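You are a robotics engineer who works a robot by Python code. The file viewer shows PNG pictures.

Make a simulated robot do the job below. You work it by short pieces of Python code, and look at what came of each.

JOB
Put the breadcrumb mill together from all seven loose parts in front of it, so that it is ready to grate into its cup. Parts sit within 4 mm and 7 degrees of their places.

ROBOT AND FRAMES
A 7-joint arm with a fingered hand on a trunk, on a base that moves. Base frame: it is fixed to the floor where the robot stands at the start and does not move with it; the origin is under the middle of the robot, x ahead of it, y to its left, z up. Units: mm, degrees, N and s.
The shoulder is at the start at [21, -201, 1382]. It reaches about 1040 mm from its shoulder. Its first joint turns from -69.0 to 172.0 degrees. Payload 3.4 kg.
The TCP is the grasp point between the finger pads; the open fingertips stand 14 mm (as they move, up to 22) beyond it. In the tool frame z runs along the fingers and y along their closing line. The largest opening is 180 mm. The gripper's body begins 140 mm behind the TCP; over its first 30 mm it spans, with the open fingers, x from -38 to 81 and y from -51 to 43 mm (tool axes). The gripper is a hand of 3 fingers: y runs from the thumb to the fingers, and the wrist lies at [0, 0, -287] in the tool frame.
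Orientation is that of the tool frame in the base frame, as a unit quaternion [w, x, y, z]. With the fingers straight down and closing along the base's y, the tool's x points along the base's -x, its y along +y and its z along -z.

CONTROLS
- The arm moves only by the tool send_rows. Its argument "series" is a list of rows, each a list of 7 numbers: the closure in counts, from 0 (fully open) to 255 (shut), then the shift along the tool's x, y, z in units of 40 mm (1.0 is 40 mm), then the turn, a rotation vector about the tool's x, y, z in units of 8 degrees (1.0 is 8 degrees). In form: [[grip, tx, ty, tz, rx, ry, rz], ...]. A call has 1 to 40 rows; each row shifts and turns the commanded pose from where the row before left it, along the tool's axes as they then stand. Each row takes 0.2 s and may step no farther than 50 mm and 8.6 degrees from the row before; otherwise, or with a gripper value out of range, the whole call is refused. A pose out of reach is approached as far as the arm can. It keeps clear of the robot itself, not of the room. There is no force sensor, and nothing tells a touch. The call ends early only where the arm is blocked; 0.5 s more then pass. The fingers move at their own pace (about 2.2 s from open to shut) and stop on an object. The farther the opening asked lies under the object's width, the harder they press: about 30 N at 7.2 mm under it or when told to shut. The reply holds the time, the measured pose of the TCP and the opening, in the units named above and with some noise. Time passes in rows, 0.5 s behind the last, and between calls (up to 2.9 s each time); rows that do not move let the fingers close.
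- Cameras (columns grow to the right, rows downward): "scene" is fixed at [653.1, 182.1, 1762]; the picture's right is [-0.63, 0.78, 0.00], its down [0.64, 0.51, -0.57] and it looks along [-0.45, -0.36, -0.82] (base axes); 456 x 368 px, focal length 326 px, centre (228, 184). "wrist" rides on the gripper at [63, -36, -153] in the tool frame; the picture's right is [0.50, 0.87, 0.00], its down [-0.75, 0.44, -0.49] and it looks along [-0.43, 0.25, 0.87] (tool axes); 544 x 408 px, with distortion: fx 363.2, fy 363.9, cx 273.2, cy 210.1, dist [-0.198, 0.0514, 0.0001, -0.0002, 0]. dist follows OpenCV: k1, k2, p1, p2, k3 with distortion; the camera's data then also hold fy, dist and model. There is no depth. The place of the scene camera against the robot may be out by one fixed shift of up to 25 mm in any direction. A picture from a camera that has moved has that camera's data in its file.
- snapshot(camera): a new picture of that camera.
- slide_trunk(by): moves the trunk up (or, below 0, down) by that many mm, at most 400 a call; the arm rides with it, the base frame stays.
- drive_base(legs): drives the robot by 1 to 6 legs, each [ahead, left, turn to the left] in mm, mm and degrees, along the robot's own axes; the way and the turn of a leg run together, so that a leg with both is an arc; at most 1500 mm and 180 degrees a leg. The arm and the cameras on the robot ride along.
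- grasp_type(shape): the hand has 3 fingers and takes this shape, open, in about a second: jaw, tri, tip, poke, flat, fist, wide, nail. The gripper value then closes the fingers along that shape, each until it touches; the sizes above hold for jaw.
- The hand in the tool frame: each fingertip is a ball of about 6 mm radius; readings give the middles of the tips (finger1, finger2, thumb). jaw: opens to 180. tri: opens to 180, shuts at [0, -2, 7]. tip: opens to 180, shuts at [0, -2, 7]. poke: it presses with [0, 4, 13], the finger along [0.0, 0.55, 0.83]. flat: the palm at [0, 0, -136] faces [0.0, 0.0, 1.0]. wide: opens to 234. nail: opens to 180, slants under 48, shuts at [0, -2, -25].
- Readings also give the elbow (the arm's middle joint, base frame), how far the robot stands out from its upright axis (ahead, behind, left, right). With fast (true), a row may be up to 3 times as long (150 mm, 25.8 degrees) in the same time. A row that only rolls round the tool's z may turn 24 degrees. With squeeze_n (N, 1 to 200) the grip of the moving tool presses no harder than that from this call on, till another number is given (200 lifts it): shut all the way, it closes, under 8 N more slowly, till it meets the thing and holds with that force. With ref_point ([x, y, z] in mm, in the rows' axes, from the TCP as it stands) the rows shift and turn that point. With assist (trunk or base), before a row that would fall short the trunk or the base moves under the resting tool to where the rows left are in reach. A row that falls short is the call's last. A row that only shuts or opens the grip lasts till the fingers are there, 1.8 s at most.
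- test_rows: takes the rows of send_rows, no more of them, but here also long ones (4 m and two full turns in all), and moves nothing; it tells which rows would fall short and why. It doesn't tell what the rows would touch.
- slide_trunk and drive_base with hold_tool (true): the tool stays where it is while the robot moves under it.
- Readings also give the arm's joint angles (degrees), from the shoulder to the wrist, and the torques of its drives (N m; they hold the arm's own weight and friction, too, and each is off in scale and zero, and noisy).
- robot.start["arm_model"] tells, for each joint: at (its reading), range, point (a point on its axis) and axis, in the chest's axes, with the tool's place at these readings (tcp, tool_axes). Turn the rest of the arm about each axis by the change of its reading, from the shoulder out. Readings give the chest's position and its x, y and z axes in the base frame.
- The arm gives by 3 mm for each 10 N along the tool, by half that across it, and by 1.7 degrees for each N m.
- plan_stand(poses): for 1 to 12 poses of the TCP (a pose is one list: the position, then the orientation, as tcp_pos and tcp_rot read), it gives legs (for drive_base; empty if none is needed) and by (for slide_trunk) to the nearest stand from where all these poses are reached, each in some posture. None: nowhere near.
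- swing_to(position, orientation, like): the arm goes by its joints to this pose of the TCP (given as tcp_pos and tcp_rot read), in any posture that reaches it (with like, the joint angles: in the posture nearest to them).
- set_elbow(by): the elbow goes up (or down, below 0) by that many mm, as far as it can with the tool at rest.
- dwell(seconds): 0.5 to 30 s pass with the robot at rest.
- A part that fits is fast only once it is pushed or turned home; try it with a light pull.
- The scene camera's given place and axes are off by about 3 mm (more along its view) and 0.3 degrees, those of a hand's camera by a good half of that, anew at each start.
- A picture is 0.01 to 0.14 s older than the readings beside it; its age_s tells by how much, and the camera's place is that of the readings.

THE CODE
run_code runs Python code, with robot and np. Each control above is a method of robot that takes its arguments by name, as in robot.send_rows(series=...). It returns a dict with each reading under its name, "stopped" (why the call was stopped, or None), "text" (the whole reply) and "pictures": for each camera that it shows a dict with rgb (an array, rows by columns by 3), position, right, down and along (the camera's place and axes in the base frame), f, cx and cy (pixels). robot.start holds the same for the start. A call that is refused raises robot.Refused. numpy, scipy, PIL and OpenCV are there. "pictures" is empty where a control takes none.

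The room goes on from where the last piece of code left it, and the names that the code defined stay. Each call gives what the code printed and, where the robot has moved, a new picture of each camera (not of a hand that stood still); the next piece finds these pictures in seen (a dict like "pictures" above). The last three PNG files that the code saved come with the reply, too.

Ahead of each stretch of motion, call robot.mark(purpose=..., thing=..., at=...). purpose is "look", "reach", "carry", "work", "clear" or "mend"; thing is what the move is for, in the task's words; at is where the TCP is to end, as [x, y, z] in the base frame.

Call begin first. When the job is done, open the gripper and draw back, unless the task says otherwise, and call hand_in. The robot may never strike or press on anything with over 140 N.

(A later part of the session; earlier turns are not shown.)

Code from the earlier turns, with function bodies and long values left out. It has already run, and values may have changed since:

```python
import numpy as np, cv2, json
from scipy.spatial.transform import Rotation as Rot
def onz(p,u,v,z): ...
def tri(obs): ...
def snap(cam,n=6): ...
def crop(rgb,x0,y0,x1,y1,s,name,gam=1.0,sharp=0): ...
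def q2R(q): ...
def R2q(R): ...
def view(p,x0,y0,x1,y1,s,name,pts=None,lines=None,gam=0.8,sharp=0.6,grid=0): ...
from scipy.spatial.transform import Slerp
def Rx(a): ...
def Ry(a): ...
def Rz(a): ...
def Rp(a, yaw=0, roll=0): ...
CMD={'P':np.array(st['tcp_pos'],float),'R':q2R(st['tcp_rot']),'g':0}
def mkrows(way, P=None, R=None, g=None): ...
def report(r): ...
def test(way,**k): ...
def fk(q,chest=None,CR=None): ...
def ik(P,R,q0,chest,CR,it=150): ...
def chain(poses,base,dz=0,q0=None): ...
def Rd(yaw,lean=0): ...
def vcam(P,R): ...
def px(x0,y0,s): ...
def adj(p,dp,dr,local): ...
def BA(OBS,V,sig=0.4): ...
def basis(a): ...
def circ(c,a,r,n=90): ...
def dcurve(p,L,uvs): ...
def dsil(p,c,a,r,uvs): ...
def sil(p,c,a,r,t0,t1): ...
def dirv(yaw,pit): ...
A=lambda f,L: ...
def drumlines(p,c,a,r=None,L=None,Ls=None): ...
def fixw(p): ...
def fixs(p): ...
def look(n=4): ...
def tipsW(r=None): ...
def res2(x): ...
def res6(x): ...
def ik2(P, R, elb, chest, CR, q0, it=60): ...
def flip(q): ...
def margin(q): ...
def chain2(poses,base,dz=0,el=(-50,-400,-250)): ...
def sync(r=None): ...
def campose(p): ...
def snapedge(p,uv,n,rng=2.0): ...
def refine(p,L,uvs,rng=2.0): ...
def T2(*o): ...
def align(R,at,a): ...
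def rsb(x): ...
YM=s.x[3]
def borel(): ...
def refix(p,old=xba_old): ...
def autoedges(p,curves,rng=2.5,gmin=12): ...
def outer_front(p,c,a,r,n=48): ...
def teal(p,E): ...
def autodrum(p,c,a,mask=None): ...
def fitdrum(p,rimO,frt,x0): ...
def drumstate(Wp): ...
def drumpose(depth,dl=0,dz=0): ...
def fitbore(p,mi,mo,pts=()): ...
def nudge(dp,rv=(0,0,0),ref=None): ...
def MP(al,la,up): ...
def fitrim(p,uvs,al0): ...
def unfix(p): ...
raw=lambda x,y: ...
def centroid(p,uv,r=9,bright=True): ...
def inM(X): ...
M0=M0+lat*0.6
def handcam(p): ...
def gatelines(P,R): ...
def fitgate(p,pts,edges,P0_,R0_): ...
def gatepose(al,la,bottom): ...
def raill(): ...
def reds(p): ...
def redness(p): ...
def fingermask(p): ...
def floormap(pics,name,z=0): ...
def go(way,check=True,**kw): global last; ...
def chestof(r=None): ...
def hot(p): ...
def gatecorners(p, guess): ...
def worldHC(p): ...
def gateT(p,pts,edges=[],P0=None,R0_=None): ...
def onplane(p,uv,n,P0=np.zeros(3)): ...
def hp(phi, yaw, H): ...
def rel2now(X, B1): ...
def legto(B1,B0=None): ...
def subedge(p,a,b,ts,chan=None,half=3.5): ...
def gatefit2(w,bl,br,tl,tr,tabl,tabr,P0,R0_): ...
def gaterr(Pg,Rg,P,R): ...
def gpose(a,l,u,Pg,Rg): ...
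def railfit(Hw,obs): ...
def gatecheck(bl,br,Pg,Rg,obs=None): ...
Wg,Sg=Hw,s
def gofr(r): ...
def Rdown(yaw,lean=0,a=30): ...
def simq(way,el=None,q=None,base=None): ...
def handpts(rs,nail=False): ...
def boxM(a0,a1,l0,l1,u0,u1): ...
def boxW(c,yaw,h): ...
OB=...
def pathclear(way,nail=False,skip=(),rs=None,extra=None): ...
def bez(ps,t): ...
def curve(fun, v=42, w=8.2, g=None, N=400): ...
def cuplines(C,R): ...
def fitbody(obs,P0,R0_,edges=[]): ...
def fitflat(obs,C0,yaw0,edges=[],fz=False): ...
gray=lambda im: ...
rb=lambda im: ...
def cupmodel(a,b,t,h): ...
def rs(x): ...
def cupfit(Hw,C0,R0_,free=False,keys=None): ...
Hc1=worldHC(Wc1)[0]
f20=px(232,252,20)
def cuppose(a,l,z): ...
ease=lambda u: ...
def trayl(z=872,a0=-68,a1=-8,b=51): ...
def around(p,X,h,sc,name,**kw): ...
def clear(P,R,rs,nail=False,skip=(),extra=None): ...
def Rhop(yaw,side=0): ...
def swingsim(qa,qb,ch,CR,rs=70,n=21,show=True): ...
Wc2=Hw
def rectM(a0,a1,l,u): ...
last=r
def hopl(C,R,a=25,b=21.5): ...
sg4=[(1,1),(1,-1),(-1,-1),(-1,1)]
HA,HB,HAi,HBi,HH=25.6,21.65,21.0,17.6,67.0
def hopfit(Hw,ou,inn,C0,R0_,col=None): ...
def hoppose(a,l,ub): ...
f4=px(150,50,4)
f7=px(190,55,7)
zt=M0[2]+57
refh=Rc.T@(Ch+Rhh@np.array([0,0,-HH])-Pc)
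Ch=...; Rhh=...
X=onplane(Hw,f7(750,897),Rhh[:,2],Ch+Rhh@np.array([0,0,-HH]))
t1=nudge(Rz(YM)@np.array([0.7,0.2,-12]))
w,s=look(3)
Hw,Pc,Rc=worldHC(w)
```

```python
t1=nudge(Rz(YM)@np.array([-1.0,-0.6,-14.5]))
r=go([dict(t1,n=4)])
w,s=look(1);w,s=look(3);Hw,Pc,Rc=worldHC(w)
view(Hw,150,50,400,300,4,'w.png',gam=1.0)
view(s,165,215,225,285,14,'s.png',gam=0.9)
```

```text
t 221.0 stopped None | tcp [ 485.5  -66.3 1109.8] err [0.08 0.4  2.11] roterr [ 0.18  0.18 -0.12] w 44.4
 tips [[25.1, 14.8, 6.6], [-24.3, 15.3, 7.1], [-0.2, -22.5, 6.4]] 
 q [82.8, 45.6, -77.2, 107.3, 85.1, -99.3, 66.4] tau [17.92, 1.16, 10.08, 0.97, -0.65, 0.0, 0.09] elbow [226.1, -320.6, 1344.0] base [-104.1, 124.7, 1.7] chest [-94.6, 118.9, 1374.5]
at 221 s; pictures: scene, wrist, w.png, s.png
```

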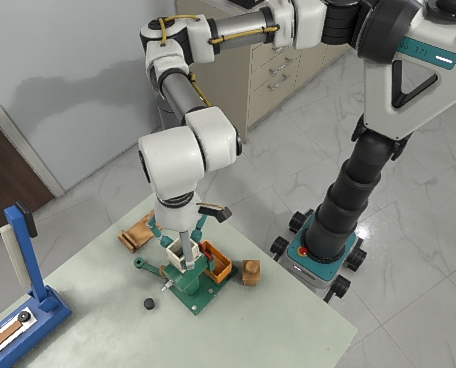

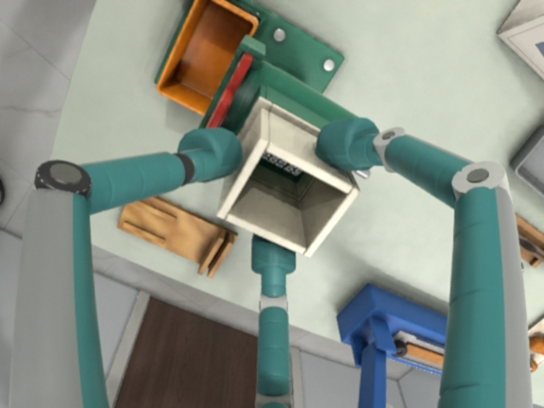

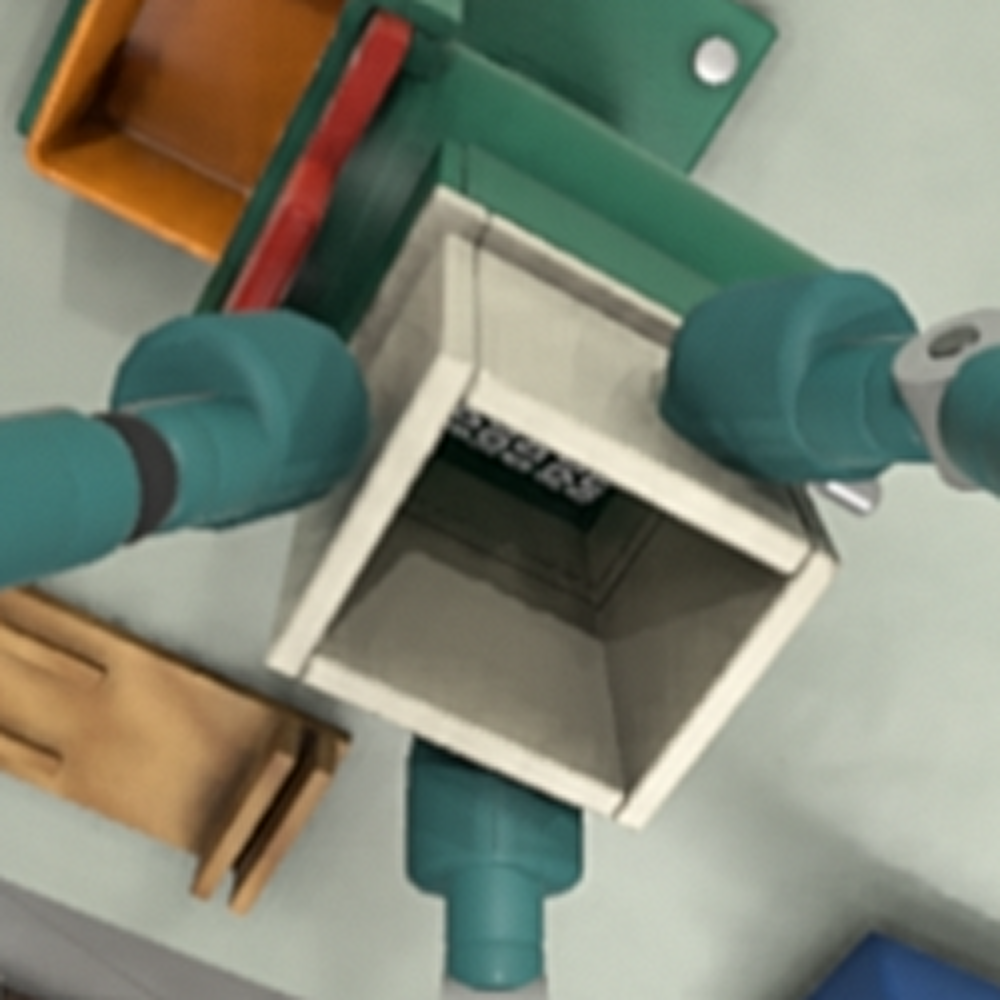

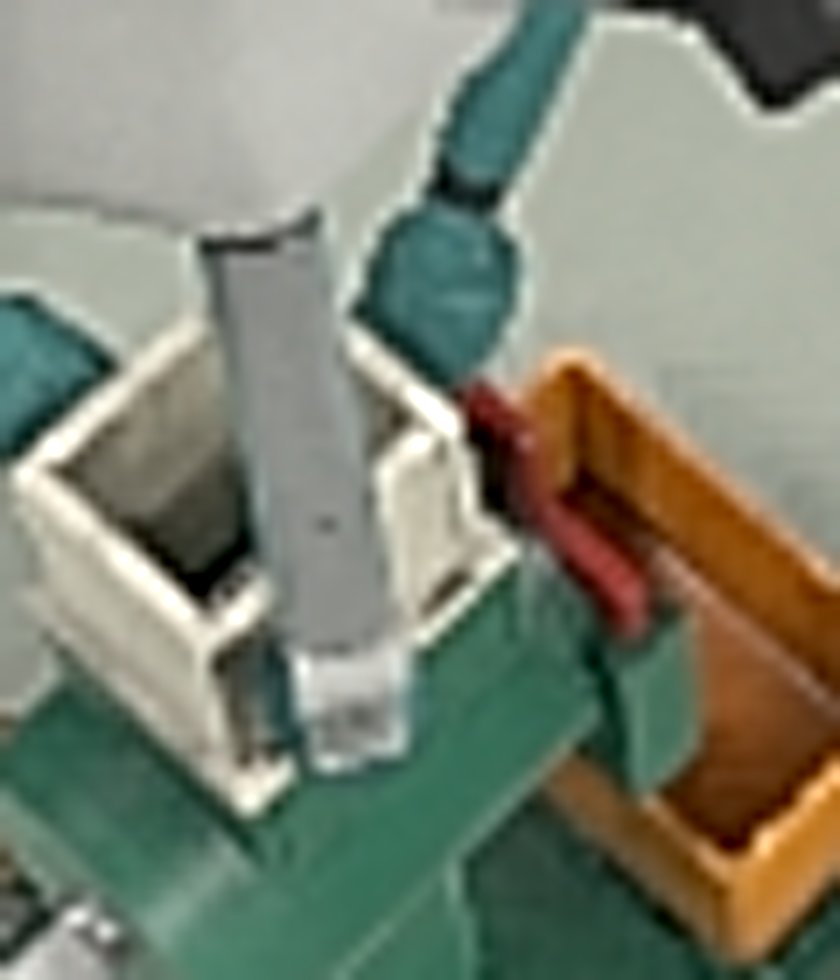

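```python
fP=around(Wc2,[378,40.5,910],45,10,'a.png',gam=0.8)
f9p=px(300,285,9)
print('flange NR?',tri([(Hc1,*f9p(275,520)),(Sg,*f20(205,160))]))
print('flange right',tri([(Hc1,*f9p(693,615)),(Sg,*f20(555,160))]))
print('flange left',tri([(Hc1,*f9p(88,778)),(Sg,*f20(215,555))]))
print('body foot',[onz(Hc1,*f9p(*uv),860)[:2] for uv in [(312,86),(560,157),(176,295)]],[onz(Sg,*f20(*uv),860)[:2] for uv in [(245,665),(485,665)]])
```

```text
a.png origin 303 156 scale 10
flange NR? (array([371.58,   7.46, 929.23]), [0.7, 0.7])
flange right (array([342.62,  43.03, 928.78]), [0.5, 0.5])
flange left (array([412.24,  40.36, 928.2 ]), [0.7, 0.7])
body foot [array([371.61,  20.51]), array([351.98,  45.66]), array([403.78,  45.07])] [array([402.43,  40.33]), array([381.87,  65.78])]
at 221 s; pictures: a.png
```

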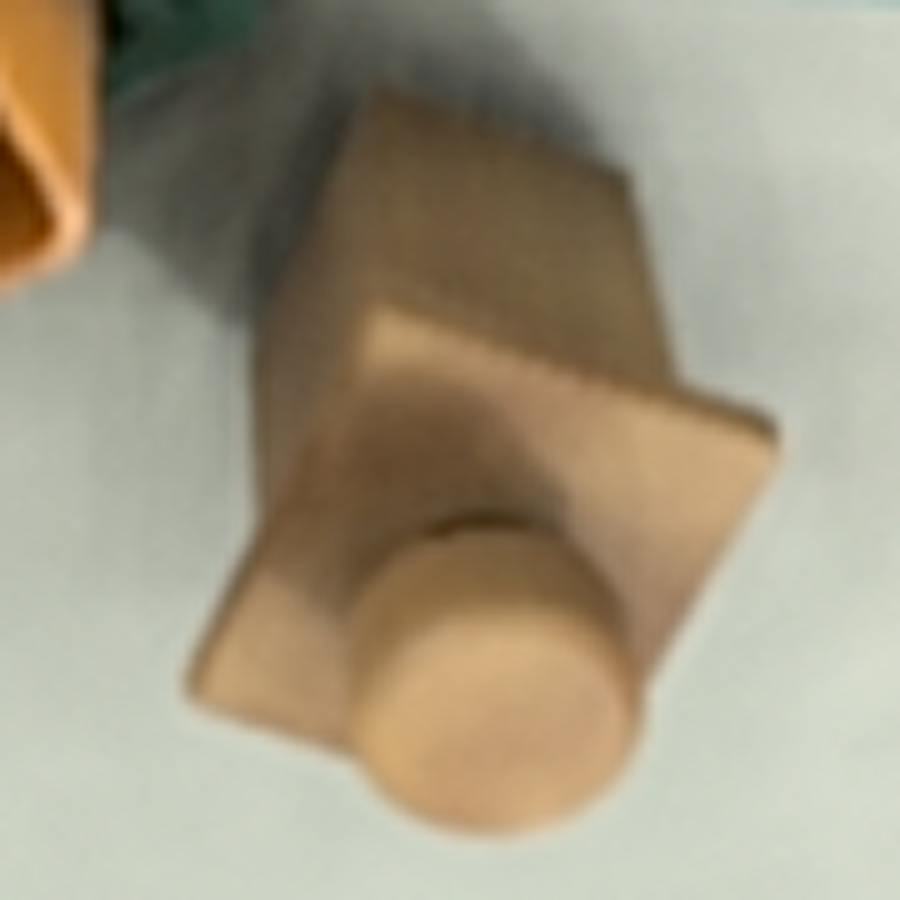

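```python
kz=953.5
print('knob',[onz(Wc2,*fP(*uv),951) for uv in [(350,722),(643,712)]],np.linalg.norm(onz(Wc2,*fP(350,722),951)-onz(Wc2,*fP(643,712),951)))
OB['hopper']=boxM(14,65.4,-21.7,21.7,57,108);OB['collar']=boxM(10.4,69,-25.4,25.4,57,61)
puC=np.array([377.5,41.5,929.]);puY=38.8
OB['pusher']=boxW([377.5,41.5,894.5],puY,[26.2,23,34.5]);OB['knob']=boxW([377.5,41.5,941],0,[11,11,13])
Rpu=Rdown(puY,0,-90);Ppu=np.array([377.5,41.5,953.5])
Pa,Ra=CMD['P'].copy(),CMD['R'].copy();sl_=Slerp([0,1],Rot.from_matrix([Ra,Rpu]))
P1=Pa+[0,0,36];g1=gofr(44)
Ppre=Ppu+[0,0,40]
way=[dict(P=Pa+[0,0,2],R=Ra,g=g1,n=1),dict(P=Pa+[0,0,2],R=Ra,g=g1,n=1),dict(P=P1,R=Ra,g=g1,n=2)]+curve(lambda u:(bez([P1,P1+[-25,30,40],[372,48,1170],Ppre+[-4,4,50],Ppre],u),sl_(u).as_matrix()),v=36,g=lambda u:g1 if u<.5 else gofr(37))
print(len(way),pathclear(way[2:]));print(test(way))
robot.mark(purpose='reach',thing='pusher',at=[float(x) for x in Ppu])
way[0]['P']=Pa;way[0]['n']=1
r=go(way)
w,s=look(1);w,s=look(4);Hw,Pc,Rc=worldHC(w);Wp1=Hw
def pushl(C,R):
    o=np.array([[x,y,0] for x,y in[(1,1),(1,-1),(-1,-1),(-1,1),(1,1)]])
    return [C+(o*[26.2,22.9,0])@R.T,C+(o*[20,16.2,0]+[0,0,-69])@R.T,C+circ([0,0,24.5],[0,0,1],13)@R.T]
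fP1=around(Hw,puC-[0,0,10],80,6,'a.png',lines=pushl(puC,Rz(puY)),gam=0.8)
```

```text
knob [array([391.75,  37.54, 951.  ]), array([366.08,  51.42, 951.  ])] 29.18334888335546
11 {'hopper': (7, 0), 'knob': (32, 9), 'rails': (33, 9), 'gate': (34, 9), 'tab': (38, 0)}
every row is in reach
fingertips at the last pose, as now bent (base frame): [[373.0, 70.0, 986.0], [405.0, 31.0, 986.0], [359.0, 27.0, 987.0]]
t 225.1 stopped None | tcp [377.5  42.9 992.3] err [ 0.   1.4 -1.2] roterr [ 0.2   0.16 -0.09] w 62.1
 tips [[31.5, 19.0, 6.6], [-32.7, 18.0, 8.2], [0.3, -37.7, 6.7]] 
 q [73.2, 40.7, -86.0, 122.6, 75.3, -90.9, 44.3] tau [18.05, 1.62, 10.39, 2.78, -0.95, 0.13, 0.0] elbow [230.8, -293.0, 1285.6] base [-104.2, 124.7, 1.7] chest [-95.1, 118.9, 1372.0]
a.png origin 191 57 scale 6
at 225 s; pictures: scene, wrist, a.png
```

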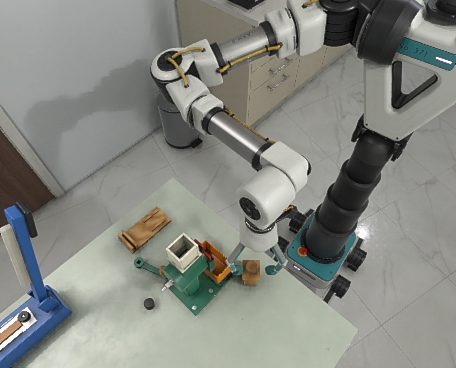

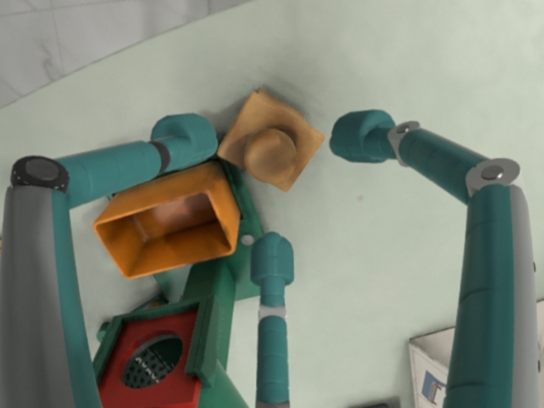

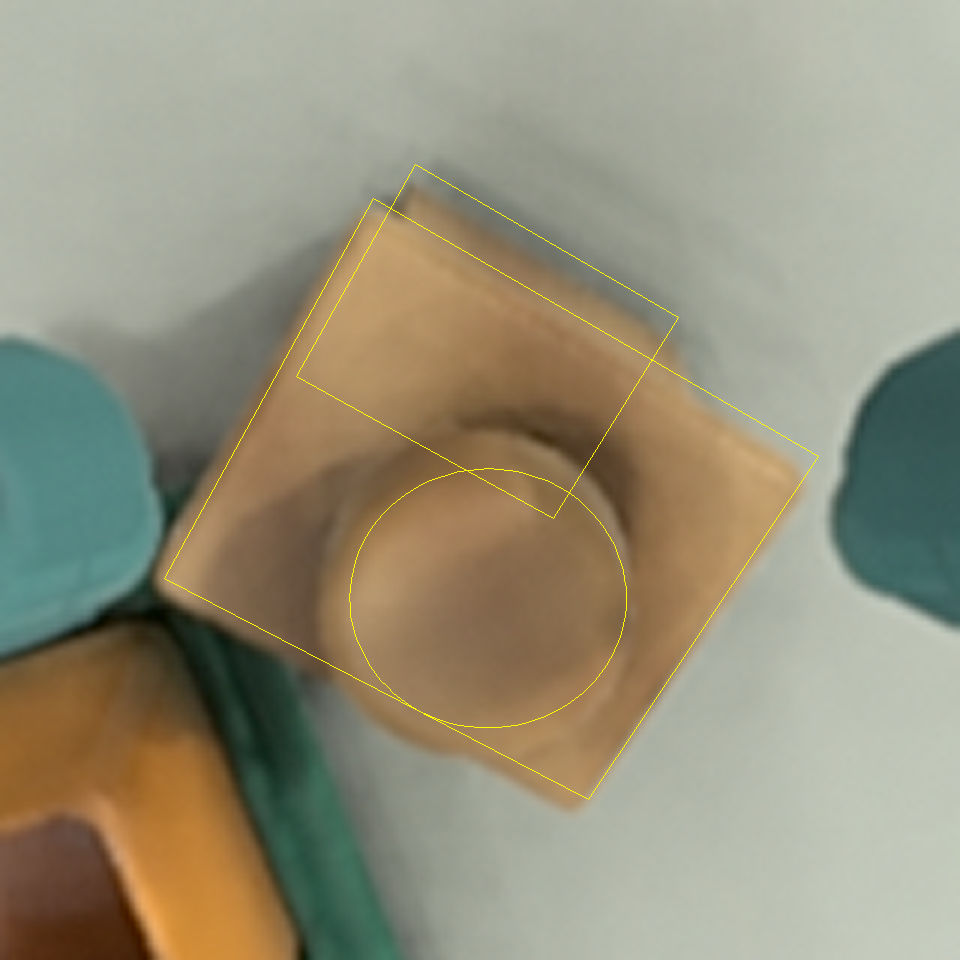

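```python
PA,PB=26.0,22.7
obs=[(Hw,(a*PA,b*PB,0),fP1(*uv)) for (a,b),uv in zip(sg4,[(808,478),(577,812),(152,580),(366,207)])]
puC,puY=fitflat(obs,puC,puY);print(puC,puY)
Rpu=Rdown(puY,0,-90);Ppu=puC+[0,0,24.5]
off=(CMD['P']-Pc)*0.7;print(CMD['P']-Pc)
way=[dict(P=Ppu+off+[0,0,12],R=Rpu,n=2),dict(P=Ppu+off,R=Rpu,n=2),dict(P=Ppu+off,R=Rpu,g=232,n=1),dict(P=Ppu+off,R=Rpu,g=232,n=1)]
r=go(way,squeeze_n=16)
w,s=look(1);w,s=look(3);Hw,Pc,Rc=worldHC(w)
fP2=around(Hw,puC-[0,0,10],90,5,'a.png',lines=pushl(puC,Rz(puY)),gam=0.8)
print((Pc+np.array(last['fingertips'])@Rc.T-puC)@Rz(puY))
```

```text
res [-0.5 -0.6 -1.  -0.5  0.6  0.2  0.7  0.7  0. ]
[378.17  40.04 929.  ] 37.6123691452853
[ 1.75 -0.37  0.22]
t 227.6 stopped None | tcp [379.2  40.3 953.2] err [-0.19  0.52 -0.45] roterr [0.2  0.16 0.03] w 25.5
 tips [[16.6, 10.0, 6.6], [-14.9, 8.9, 7.0], [0.1, -16.7, 5.7]] 
 q [69.4, 40.4, -88.5, 119.9, 70.3, -87.5, 43.7] tau [18.28, 1.19, 10.39, 3.45, -0.93, 0.06, 0.19] elbow [224.9, -292.9, 1270.4] base [-104.2, 124.7, 1.7] chest [-94.3, 118.2, 1379.5]
a.png origin 182 66 scale 5
[[  9.94  16.03  18.33]
 [  8.8  -15.46  17.83]
 [-16.79  -0.43  19.13]]
at 228 s; pictures: scene, wrist, a.png
```

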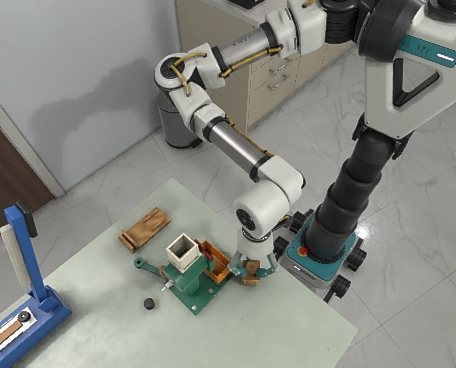

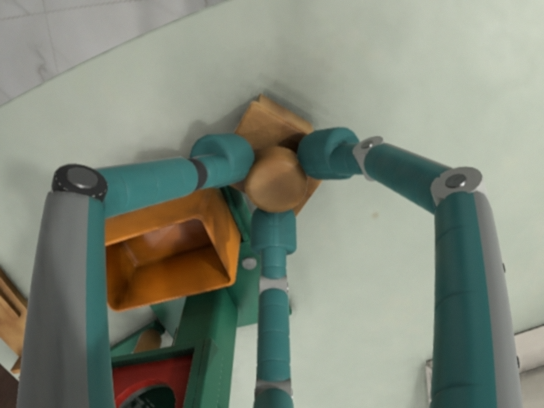

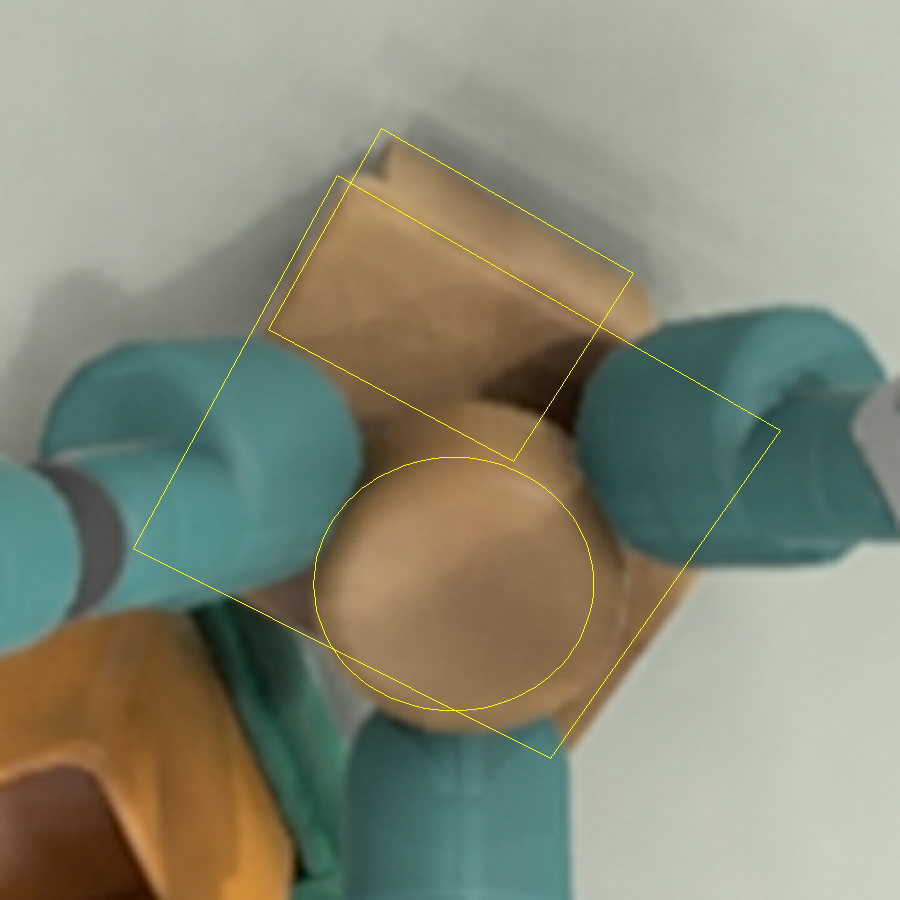

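```python
pT=np.array([0,0,Pc[2]-929.]);pR=Rc.T@Rz(puY)
def pupose(a,l,ub):
    R=Rz(YM)@pR.T
    return dict(P=MP(a,l,ub+69)-R@pT,R=R)
t=pupose(39.7,-2,107.5+14)
Pa,Ra=CMD['P'].copy(),CMD['R'].copy();sl_=Slerp([0,1],Rot.from_matrix([Ra,t['R']]))
P1=Pa+[0,0,30]
way=[dict(P=Pa+[0,0,10],R=Ra,n=1),dict(P=P1,R=Ra,n=1)]+curve(lambda u:(bez([P1,P1+[0,0,170],[400,20,1290],t['P']+[-15,15,35],t['P']],u),sl_(u).as_matrix()),v=32)
ex=np.array([np.r_[pT+pR@np.array([a*x,b*y,z]),1] for a,b in sg4+[(1,0),(0,1),(-1,0),(0,-1)] for x,y,z in[(26,23,0),(20,16,-69),(20,16,-35)]])
print(t['P'],len(way),pathclear(way,rs=18,extra=ex,skip=('pusher','knob','table')))
print(test(way+[dict(P=t['P']-[0,0,75],R=t['R'],n=4)]))
```

```text
[ 492.54  -67.15 1225.62] 14 {'hopper': (12, 13), 'plate': (14, 0), 'rails': (25, 0), 'cup': (28, 0), 'gate': (29, 0)}
every row is in reach
fingertips at the last pose, as now bent (base frame): [[504.0, -51.0, 1144.0], [500.0, -83.0, 1144.0], [476.0, -66.0, 1145.0]]
at 228 s; pictures: scene, wrist
```

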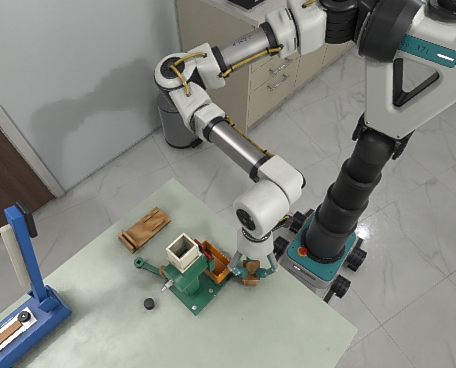

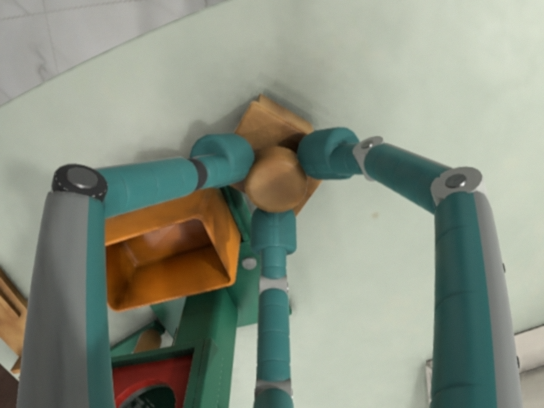

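```python
robot.mark(purpose='carry',thing='pusher',at=[float(x) for x in t['P']-[0,0,78]])
r=go(way)
w,s=look(1);w,s=look(4);Hw,Pc,Rc=worldHC(w)
hl=[rectM(14.1,65.3,21.65,107.5),rectM(18.7,60.7,17.6,107.5)]
view(Hw,180,50,380,240,5,'w.png',lines=pushl(Pc+Rc@pT,Rc@pR)+hl,gam=0.9)
view(Hw,200,60,340,180,8,'a.png',gam=0.9)
view(s,150,190,220,280,11,'s.png',gam=0.9,lines=pushl(Pc+Rc@pT,Rc@pR)+hl)
```

```text
t 231.1 stopped None | tcp [ 493.2  -69.5 1225.9] err [ 0.66 -2.35  0.28] roterr [-0.1  -0.13 -0.05] w 25.6
 tips [[16.3, 8.8, 6.5], [-14.7, 9.1, 6.8], [0.1, -16.7, 5.7]] 
 q [101.3, 44.3, -85.2, 100.9, 99.9, -100.7, 63.3] tau [21.0, -1.33, 10.71, -1.21, -1.0, 0.13, 0.11] elbow [225.1, -312.2, 1443.1] base [-104.2, 124.7, 1.7] chest [-93.8, 118.9, 1382.2]
at 231 s; pictures: scene, wrist, w.png, a.png, s.png
```

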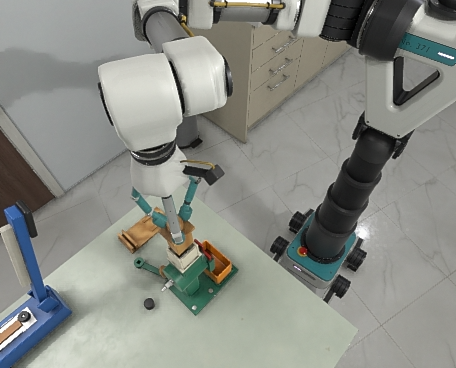

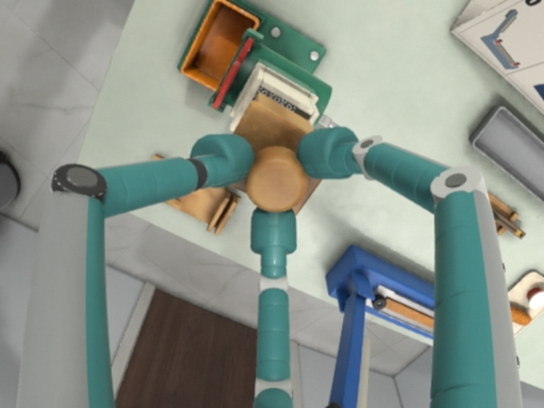

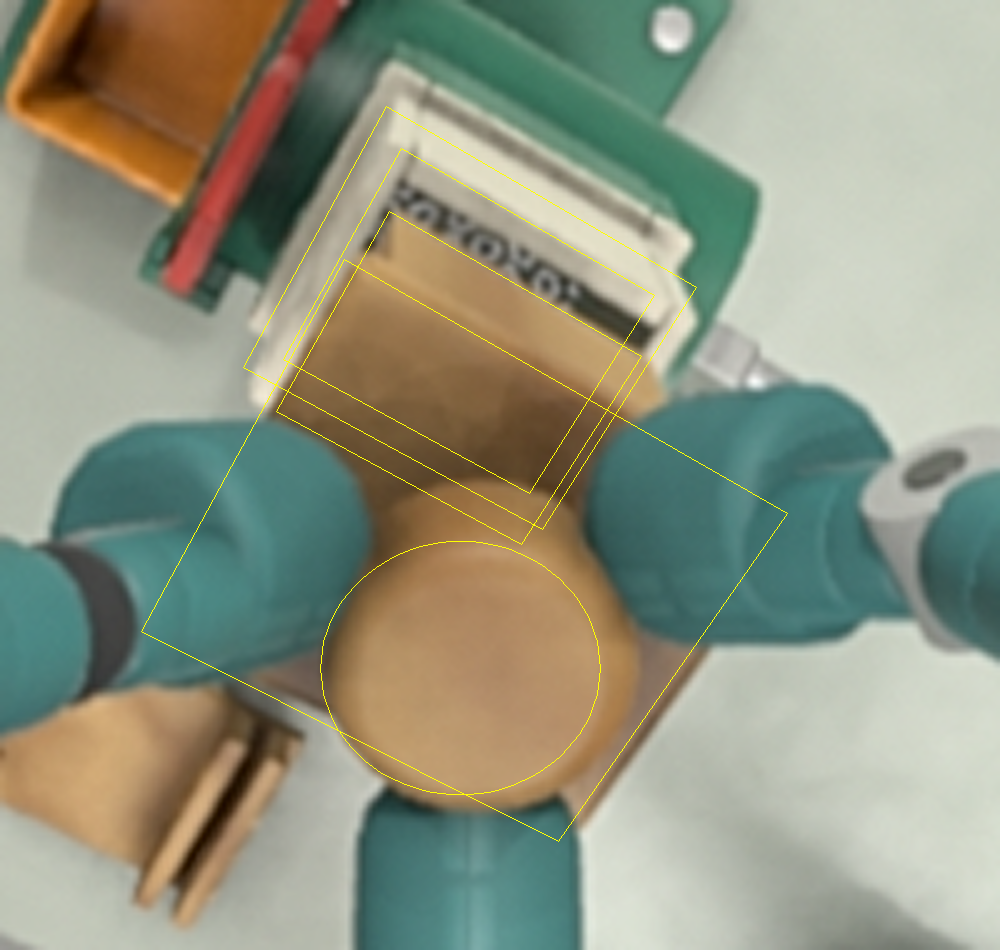

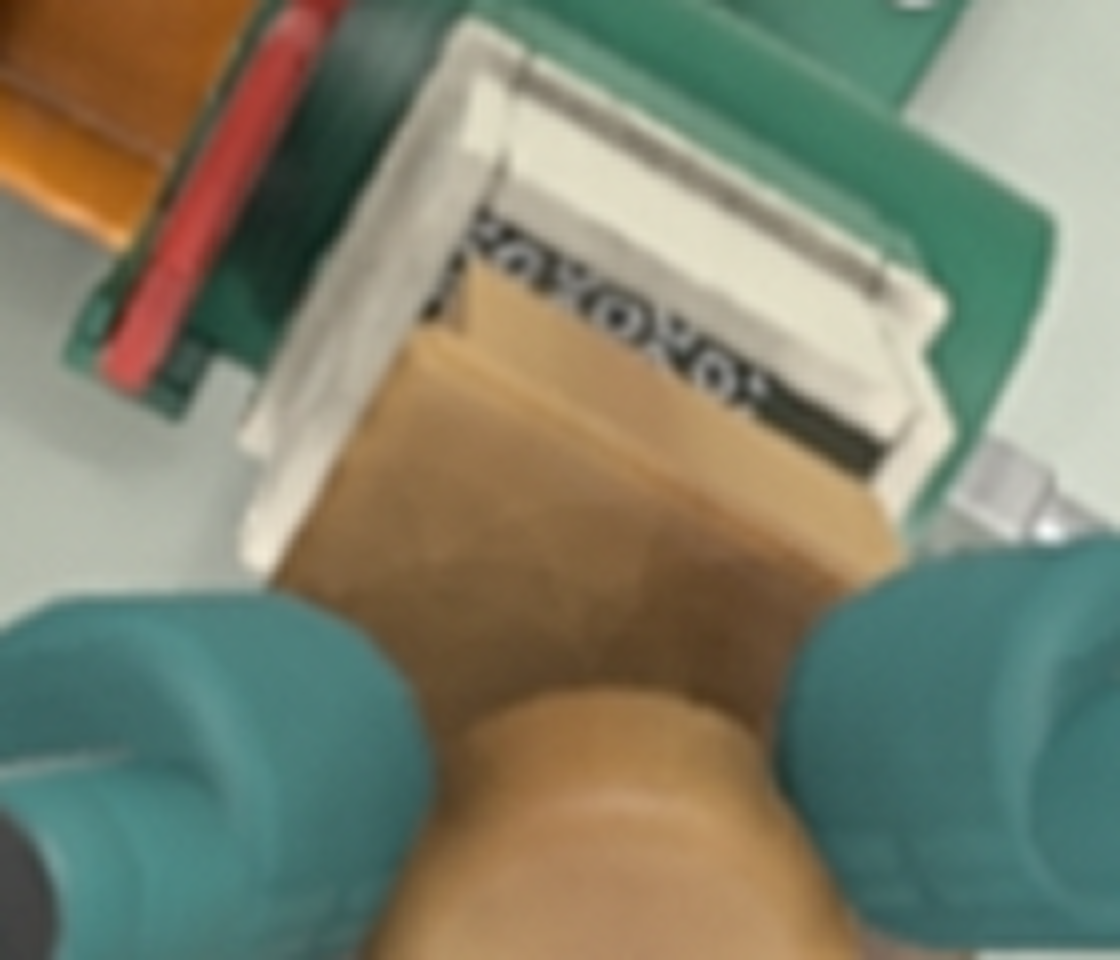

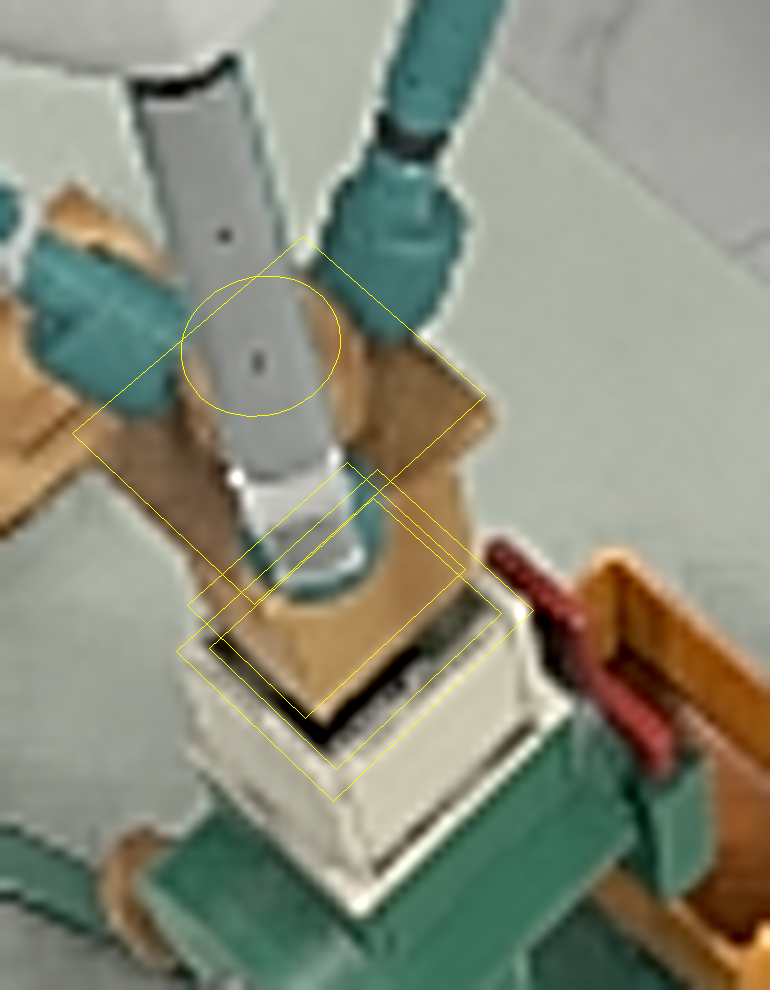

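```python
f8=px(200,60,8)
zb=Pc[2]-pT[2]-69;zr=M0[2]+107.5
print(zb,'cam',inM(Hw['position']))
print('pusher bottom',[inM(onz(Hw,*f8(*uv),zb))[0][:2] for uv in [(465,256),(600,333),(750,420),(868,489)]])
print('hopper inner',[inM(onz(Hw,*f8(*uv),zr))[0][:2] for uv in [(484,203),(620,282),(770,375),(888,446),(420,322)]])
print('hopper outer',[inM(onz(Hw,*f8(*uv),zr))[0][:2] for uv in [(466,143),(956,432),(238,558)]])
print('flange',[inM(onz(Hw,*f8(*uv),zb+69))[0][:2] for uv in [(418,335),(830,590),(275,583)]],[inM(onz(Hw,*px(180,50,5)(*uv),zb+69))[0][:2] for uv in [(712,648),(582,828),(232,685),(340,735)]])
print('knob',inM(onz(Hw,*px(180,50,5)(481,677),zb+69+23)))
```

```text
1131.6884907672643 cam [[  2.97  59.3  367.22]]
pusher bottom [array([20.65, 11.95]), array([33.74, 11.9 ]), array([48.64, 11.82]), array([60.66, 11.78])]
hopper inner [array([20.81, 14.2 ]), array([34.71, 14.08]), array([50.63, 13.59]), array([63.34, 13.44]), array([21.04,  2.1 ])]
hopper outer [array([16.87, 18.01]), array([67.98, 17.71]), array([ 16.95, -25.46])]
flange [array([15.55, 19.6 ]), array([45.91, 18.34]), array([15.28,  1.29])] [array([68.29,  1.72]), array([ 67.96, -24.38]), array([ 25.49, -27.94]), array([ 38.58, -27.52])]
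knob [[ 42.56  -4.21 213.43]]
at 231 s; pictures: none, as the robot has not moved
```

```python
refp=pT+[0,0,69]
t1=nudge(Rz(YM)@np.array([1.5,0.3,-9]),rv=Rz(YM)@np.array([0,-0.8,-0.3]),ref=refp)
r=go([dict(t1,n=3)])
w,s=look(1);w,s=look(4);Hw,Pc,Rc=worldHC(w)
view(Hw,200,60,340,180,8,'a.png',gam=0.9)
view(s,165,225,210,275,18,'s.png',gam=0.9)
```

```text
t 232.1 stopped None | tcp [ 492.7  -67.6 1216.1] err [-0.05 -0.74 -0.51] roterr [0.25 0.17 0.34] w 25.6
 tips [[16.3, 8.8, 6.5], [-14.7, 9.1, 6.8], [0.1, -16.7, 5.7]] 
 q [100.4, 44.6, -85.3, 101.7, 99.1, -99.6, 63.6] tau [20.3, -1.19, 11.17, -0.93, -1.05, 0.1, 0.17] elbow [224.6, -314.7, 1441.4] base [-104.2, 124.7, 1.7] chest [-93.7, 118.8, 1382.2]
at 232 s; pictures: scene, wrist, a.png, s.png
```

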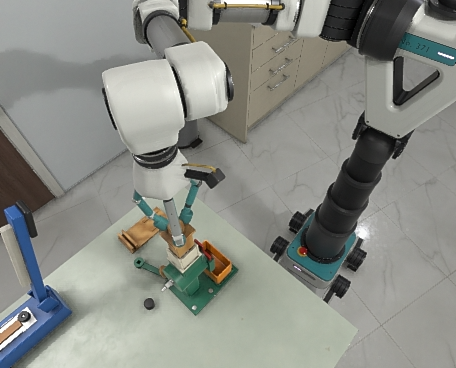

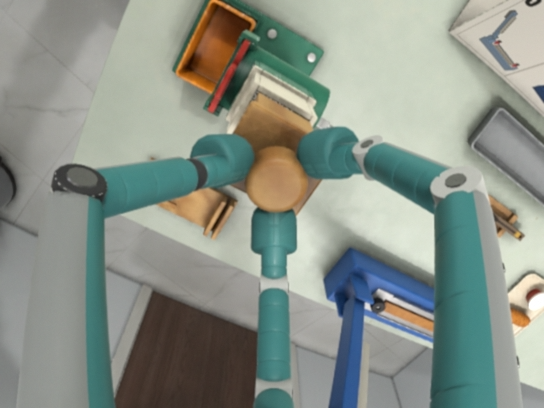

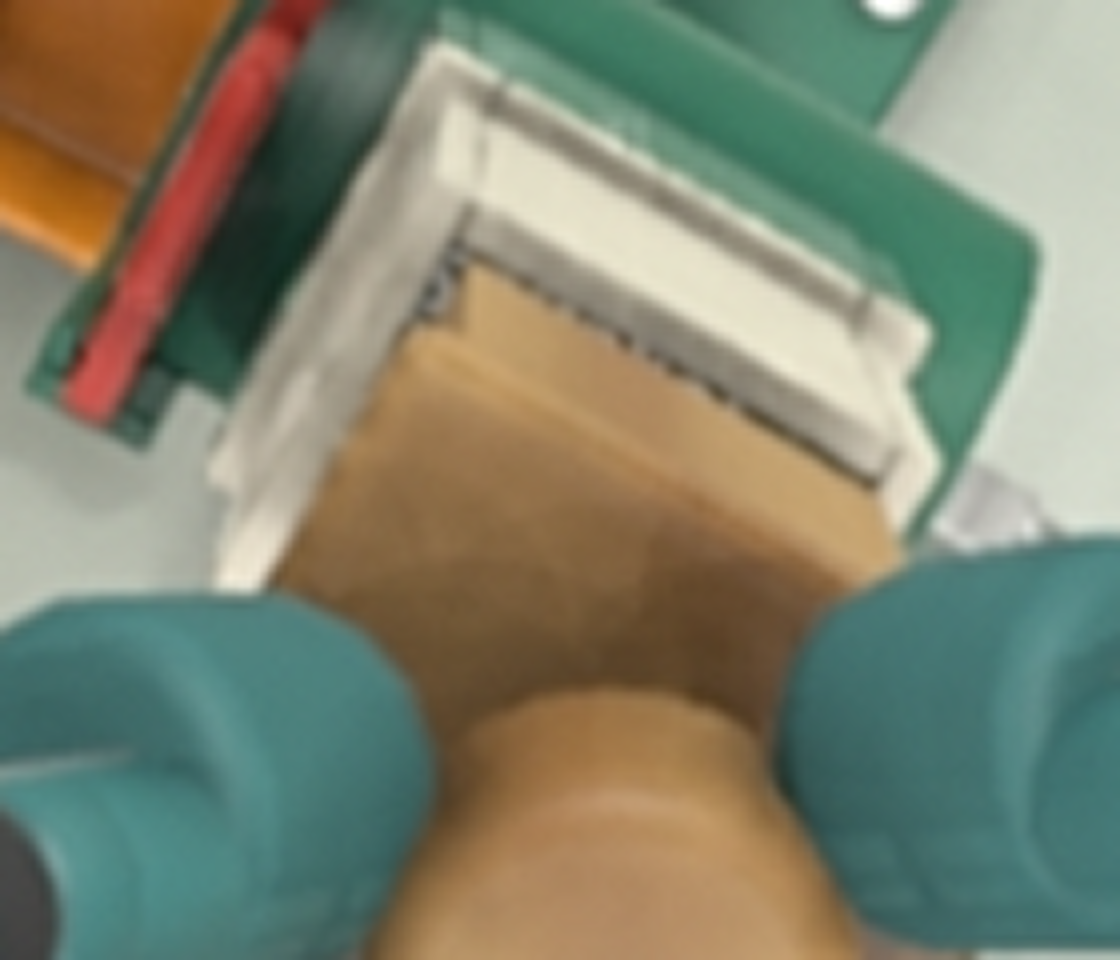

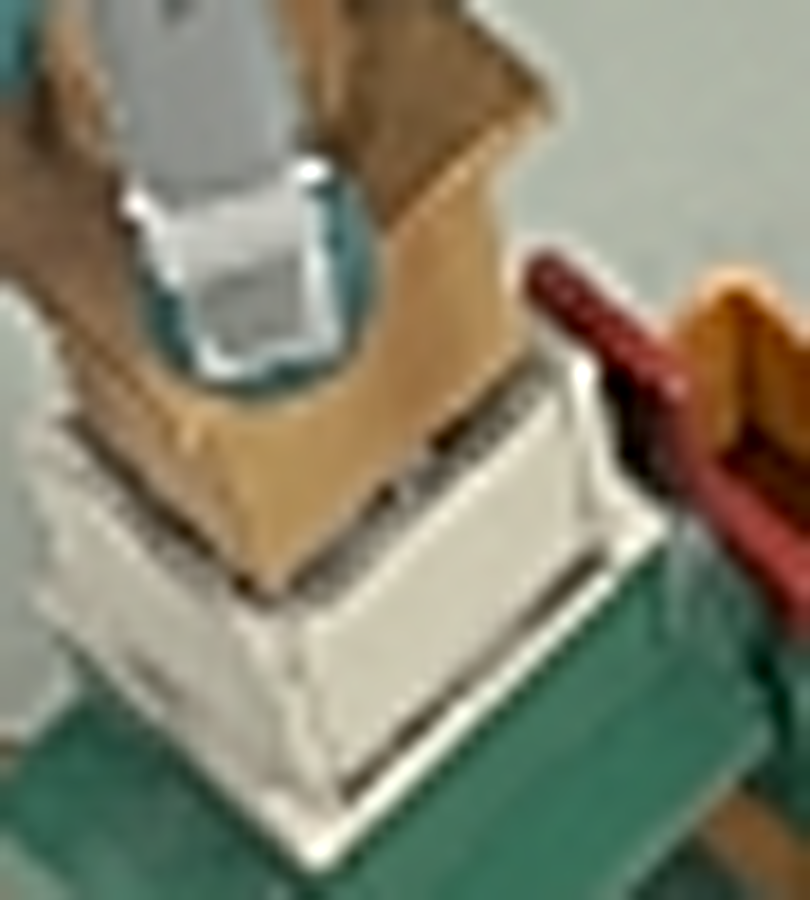

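```python
zb=Pc[2]-pT[2]-69
pb_=[inM(onz(Hw,*f8(*uv),zb))[0][:2] for uv in [(465,256),(868,489)]]
hi_=[inM(onz(Hw,*f8(*uv),zr))[0][:2] for uv in [(455,237),(878,481),(412,318)]]
print(zb,pb_,hi_)
da=(hi_[0][0]+hi_[1][0]-pb_[0][0]-pb_[1][0])/2;dl=((hi_[0][1]+hi_[1][1])/2-17.55)-((pb_[0][1]+pb_[1][1])/2-16.1);print(da,dl)
t1=nudge(Rz(YM)@np.array([da,dl,-1]))
r=go([dict(t1,n=1),dict(P=t1['P']+[0,0,-10],R=t1['R'],n=3)])
w,s=look(1);w,s=look(3);Hw,Pc,Rc=worldHC(w)
view(Hw,200,60,340,180,8,'a.png',gam=0.9)
```

```text
1123.8220837119188 [array([19.97, 14.15]), array([60.05, 13.92])] [array([18.91, 14.04]), array([61.91, 13.86]), array([19.09,  6.06])]
0.39764910006844545 -1.5325846154602374
t 233.4 stopped None | tcp [ 493.2  -68.9 1206.7] err [ 0.15 -0.49  1.09] roterr [0.34 0.25 0.26] w 25.5
 tips [[15.8, 9.8, 6.5], [-14.7, 9.1, 6.8], [0.1, -16.7, 5.7]] 
 q [99.5, 45.1, -85.6, 102.4, 98.3, -98.8, 63.7] tau [20.67, -0.82, 11.34, -0.16, -1.08, 0.23, 0.11] elbow [221.3, -320.3, 1434.2] base [-104.2, 124.7, 1.7] chest [-93.7, 118.8, 1382.2]
at 233 s; pictures: scene, wrist, a.png
```

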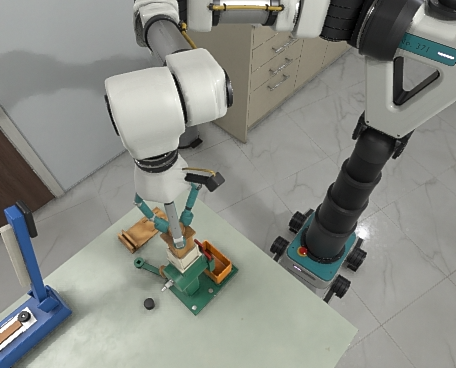

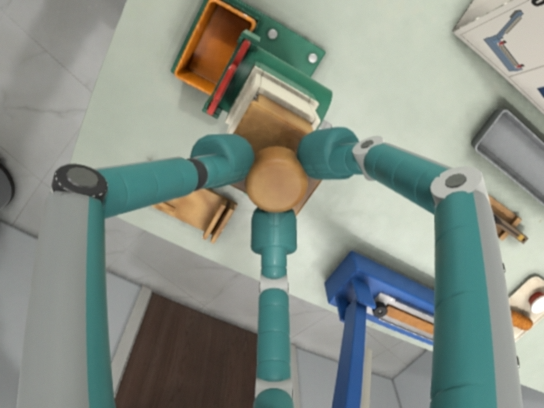

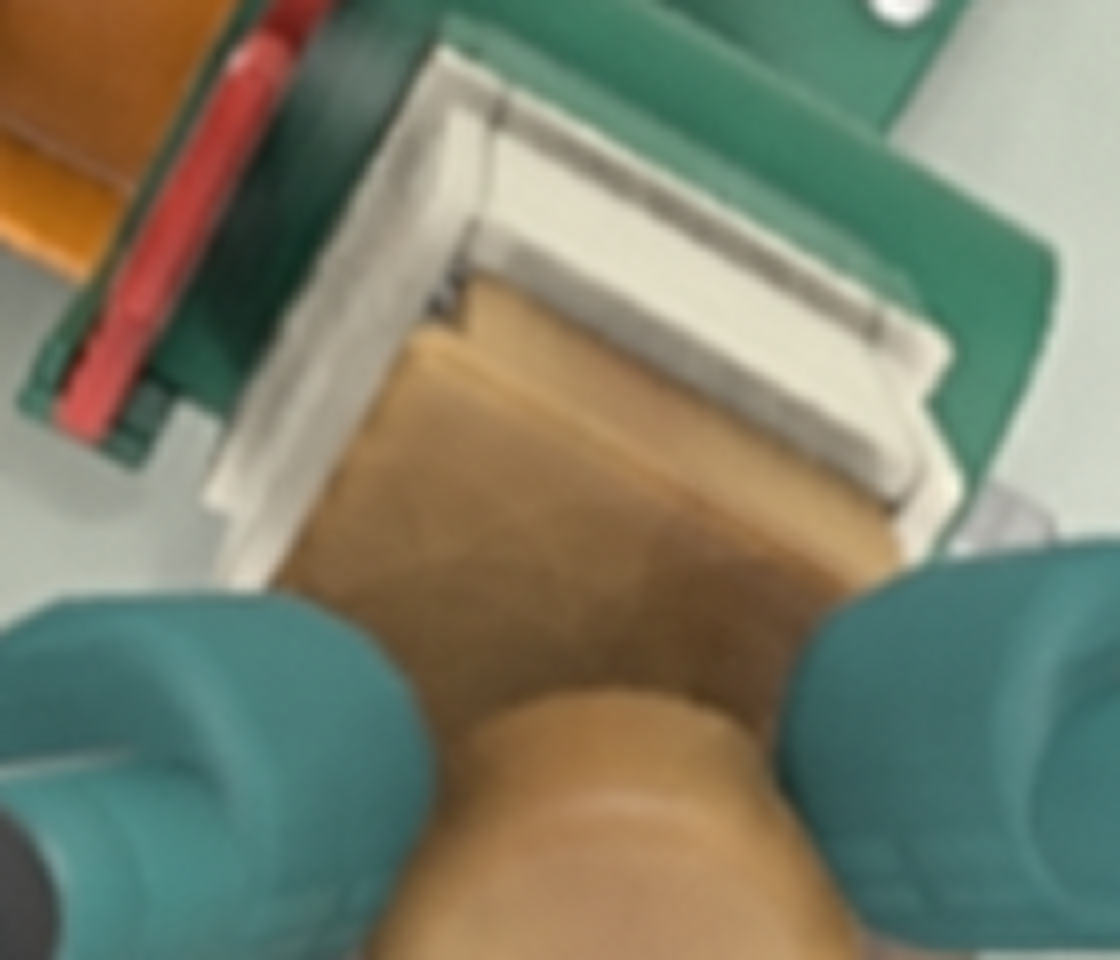

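```python
Pa=CMD['P'].copy()
r=go([dict(P=Pa+[0,0,-48],R=CMD['R'],n=5),dict(P=Pa+[0,0,-59.5],R=CMD['R'],n=3)])
w,s=look(1);w,s=look(3);Hw,Pc,Rc=worldHC(w)
view(Hw,200,60,340,180,8,'a.png',gam=0.9)
view(s,160,215,215,280,15,'s.png',gam=0.9)
```

```text
t 235.3 stopped None | tcp [ 492.3  -68.9 1150.2] err [-0.75 -0.49  4.09] roterr [0.17 0.09 0.18] w 25.7
 tips [[15.8, 9.8, 6.5], [-15.1, 8.7, 7.3], [0.1, -16.7, 5.7]] 
 q [94.4, 46.1, -87.2, 104.4, 93.5, -94.3, 64.0] tau [15.36, -1.62, 7.96, -0.28, -0.43, 0.35, 0.01] elbow [222.3, -321.2, 1406.0] base [-104.1, 124.7, 1.7] chest [-96.0, 119.7, 1382.1]
at 235 s; pictures: scene, wrist, a.png, s.png
```

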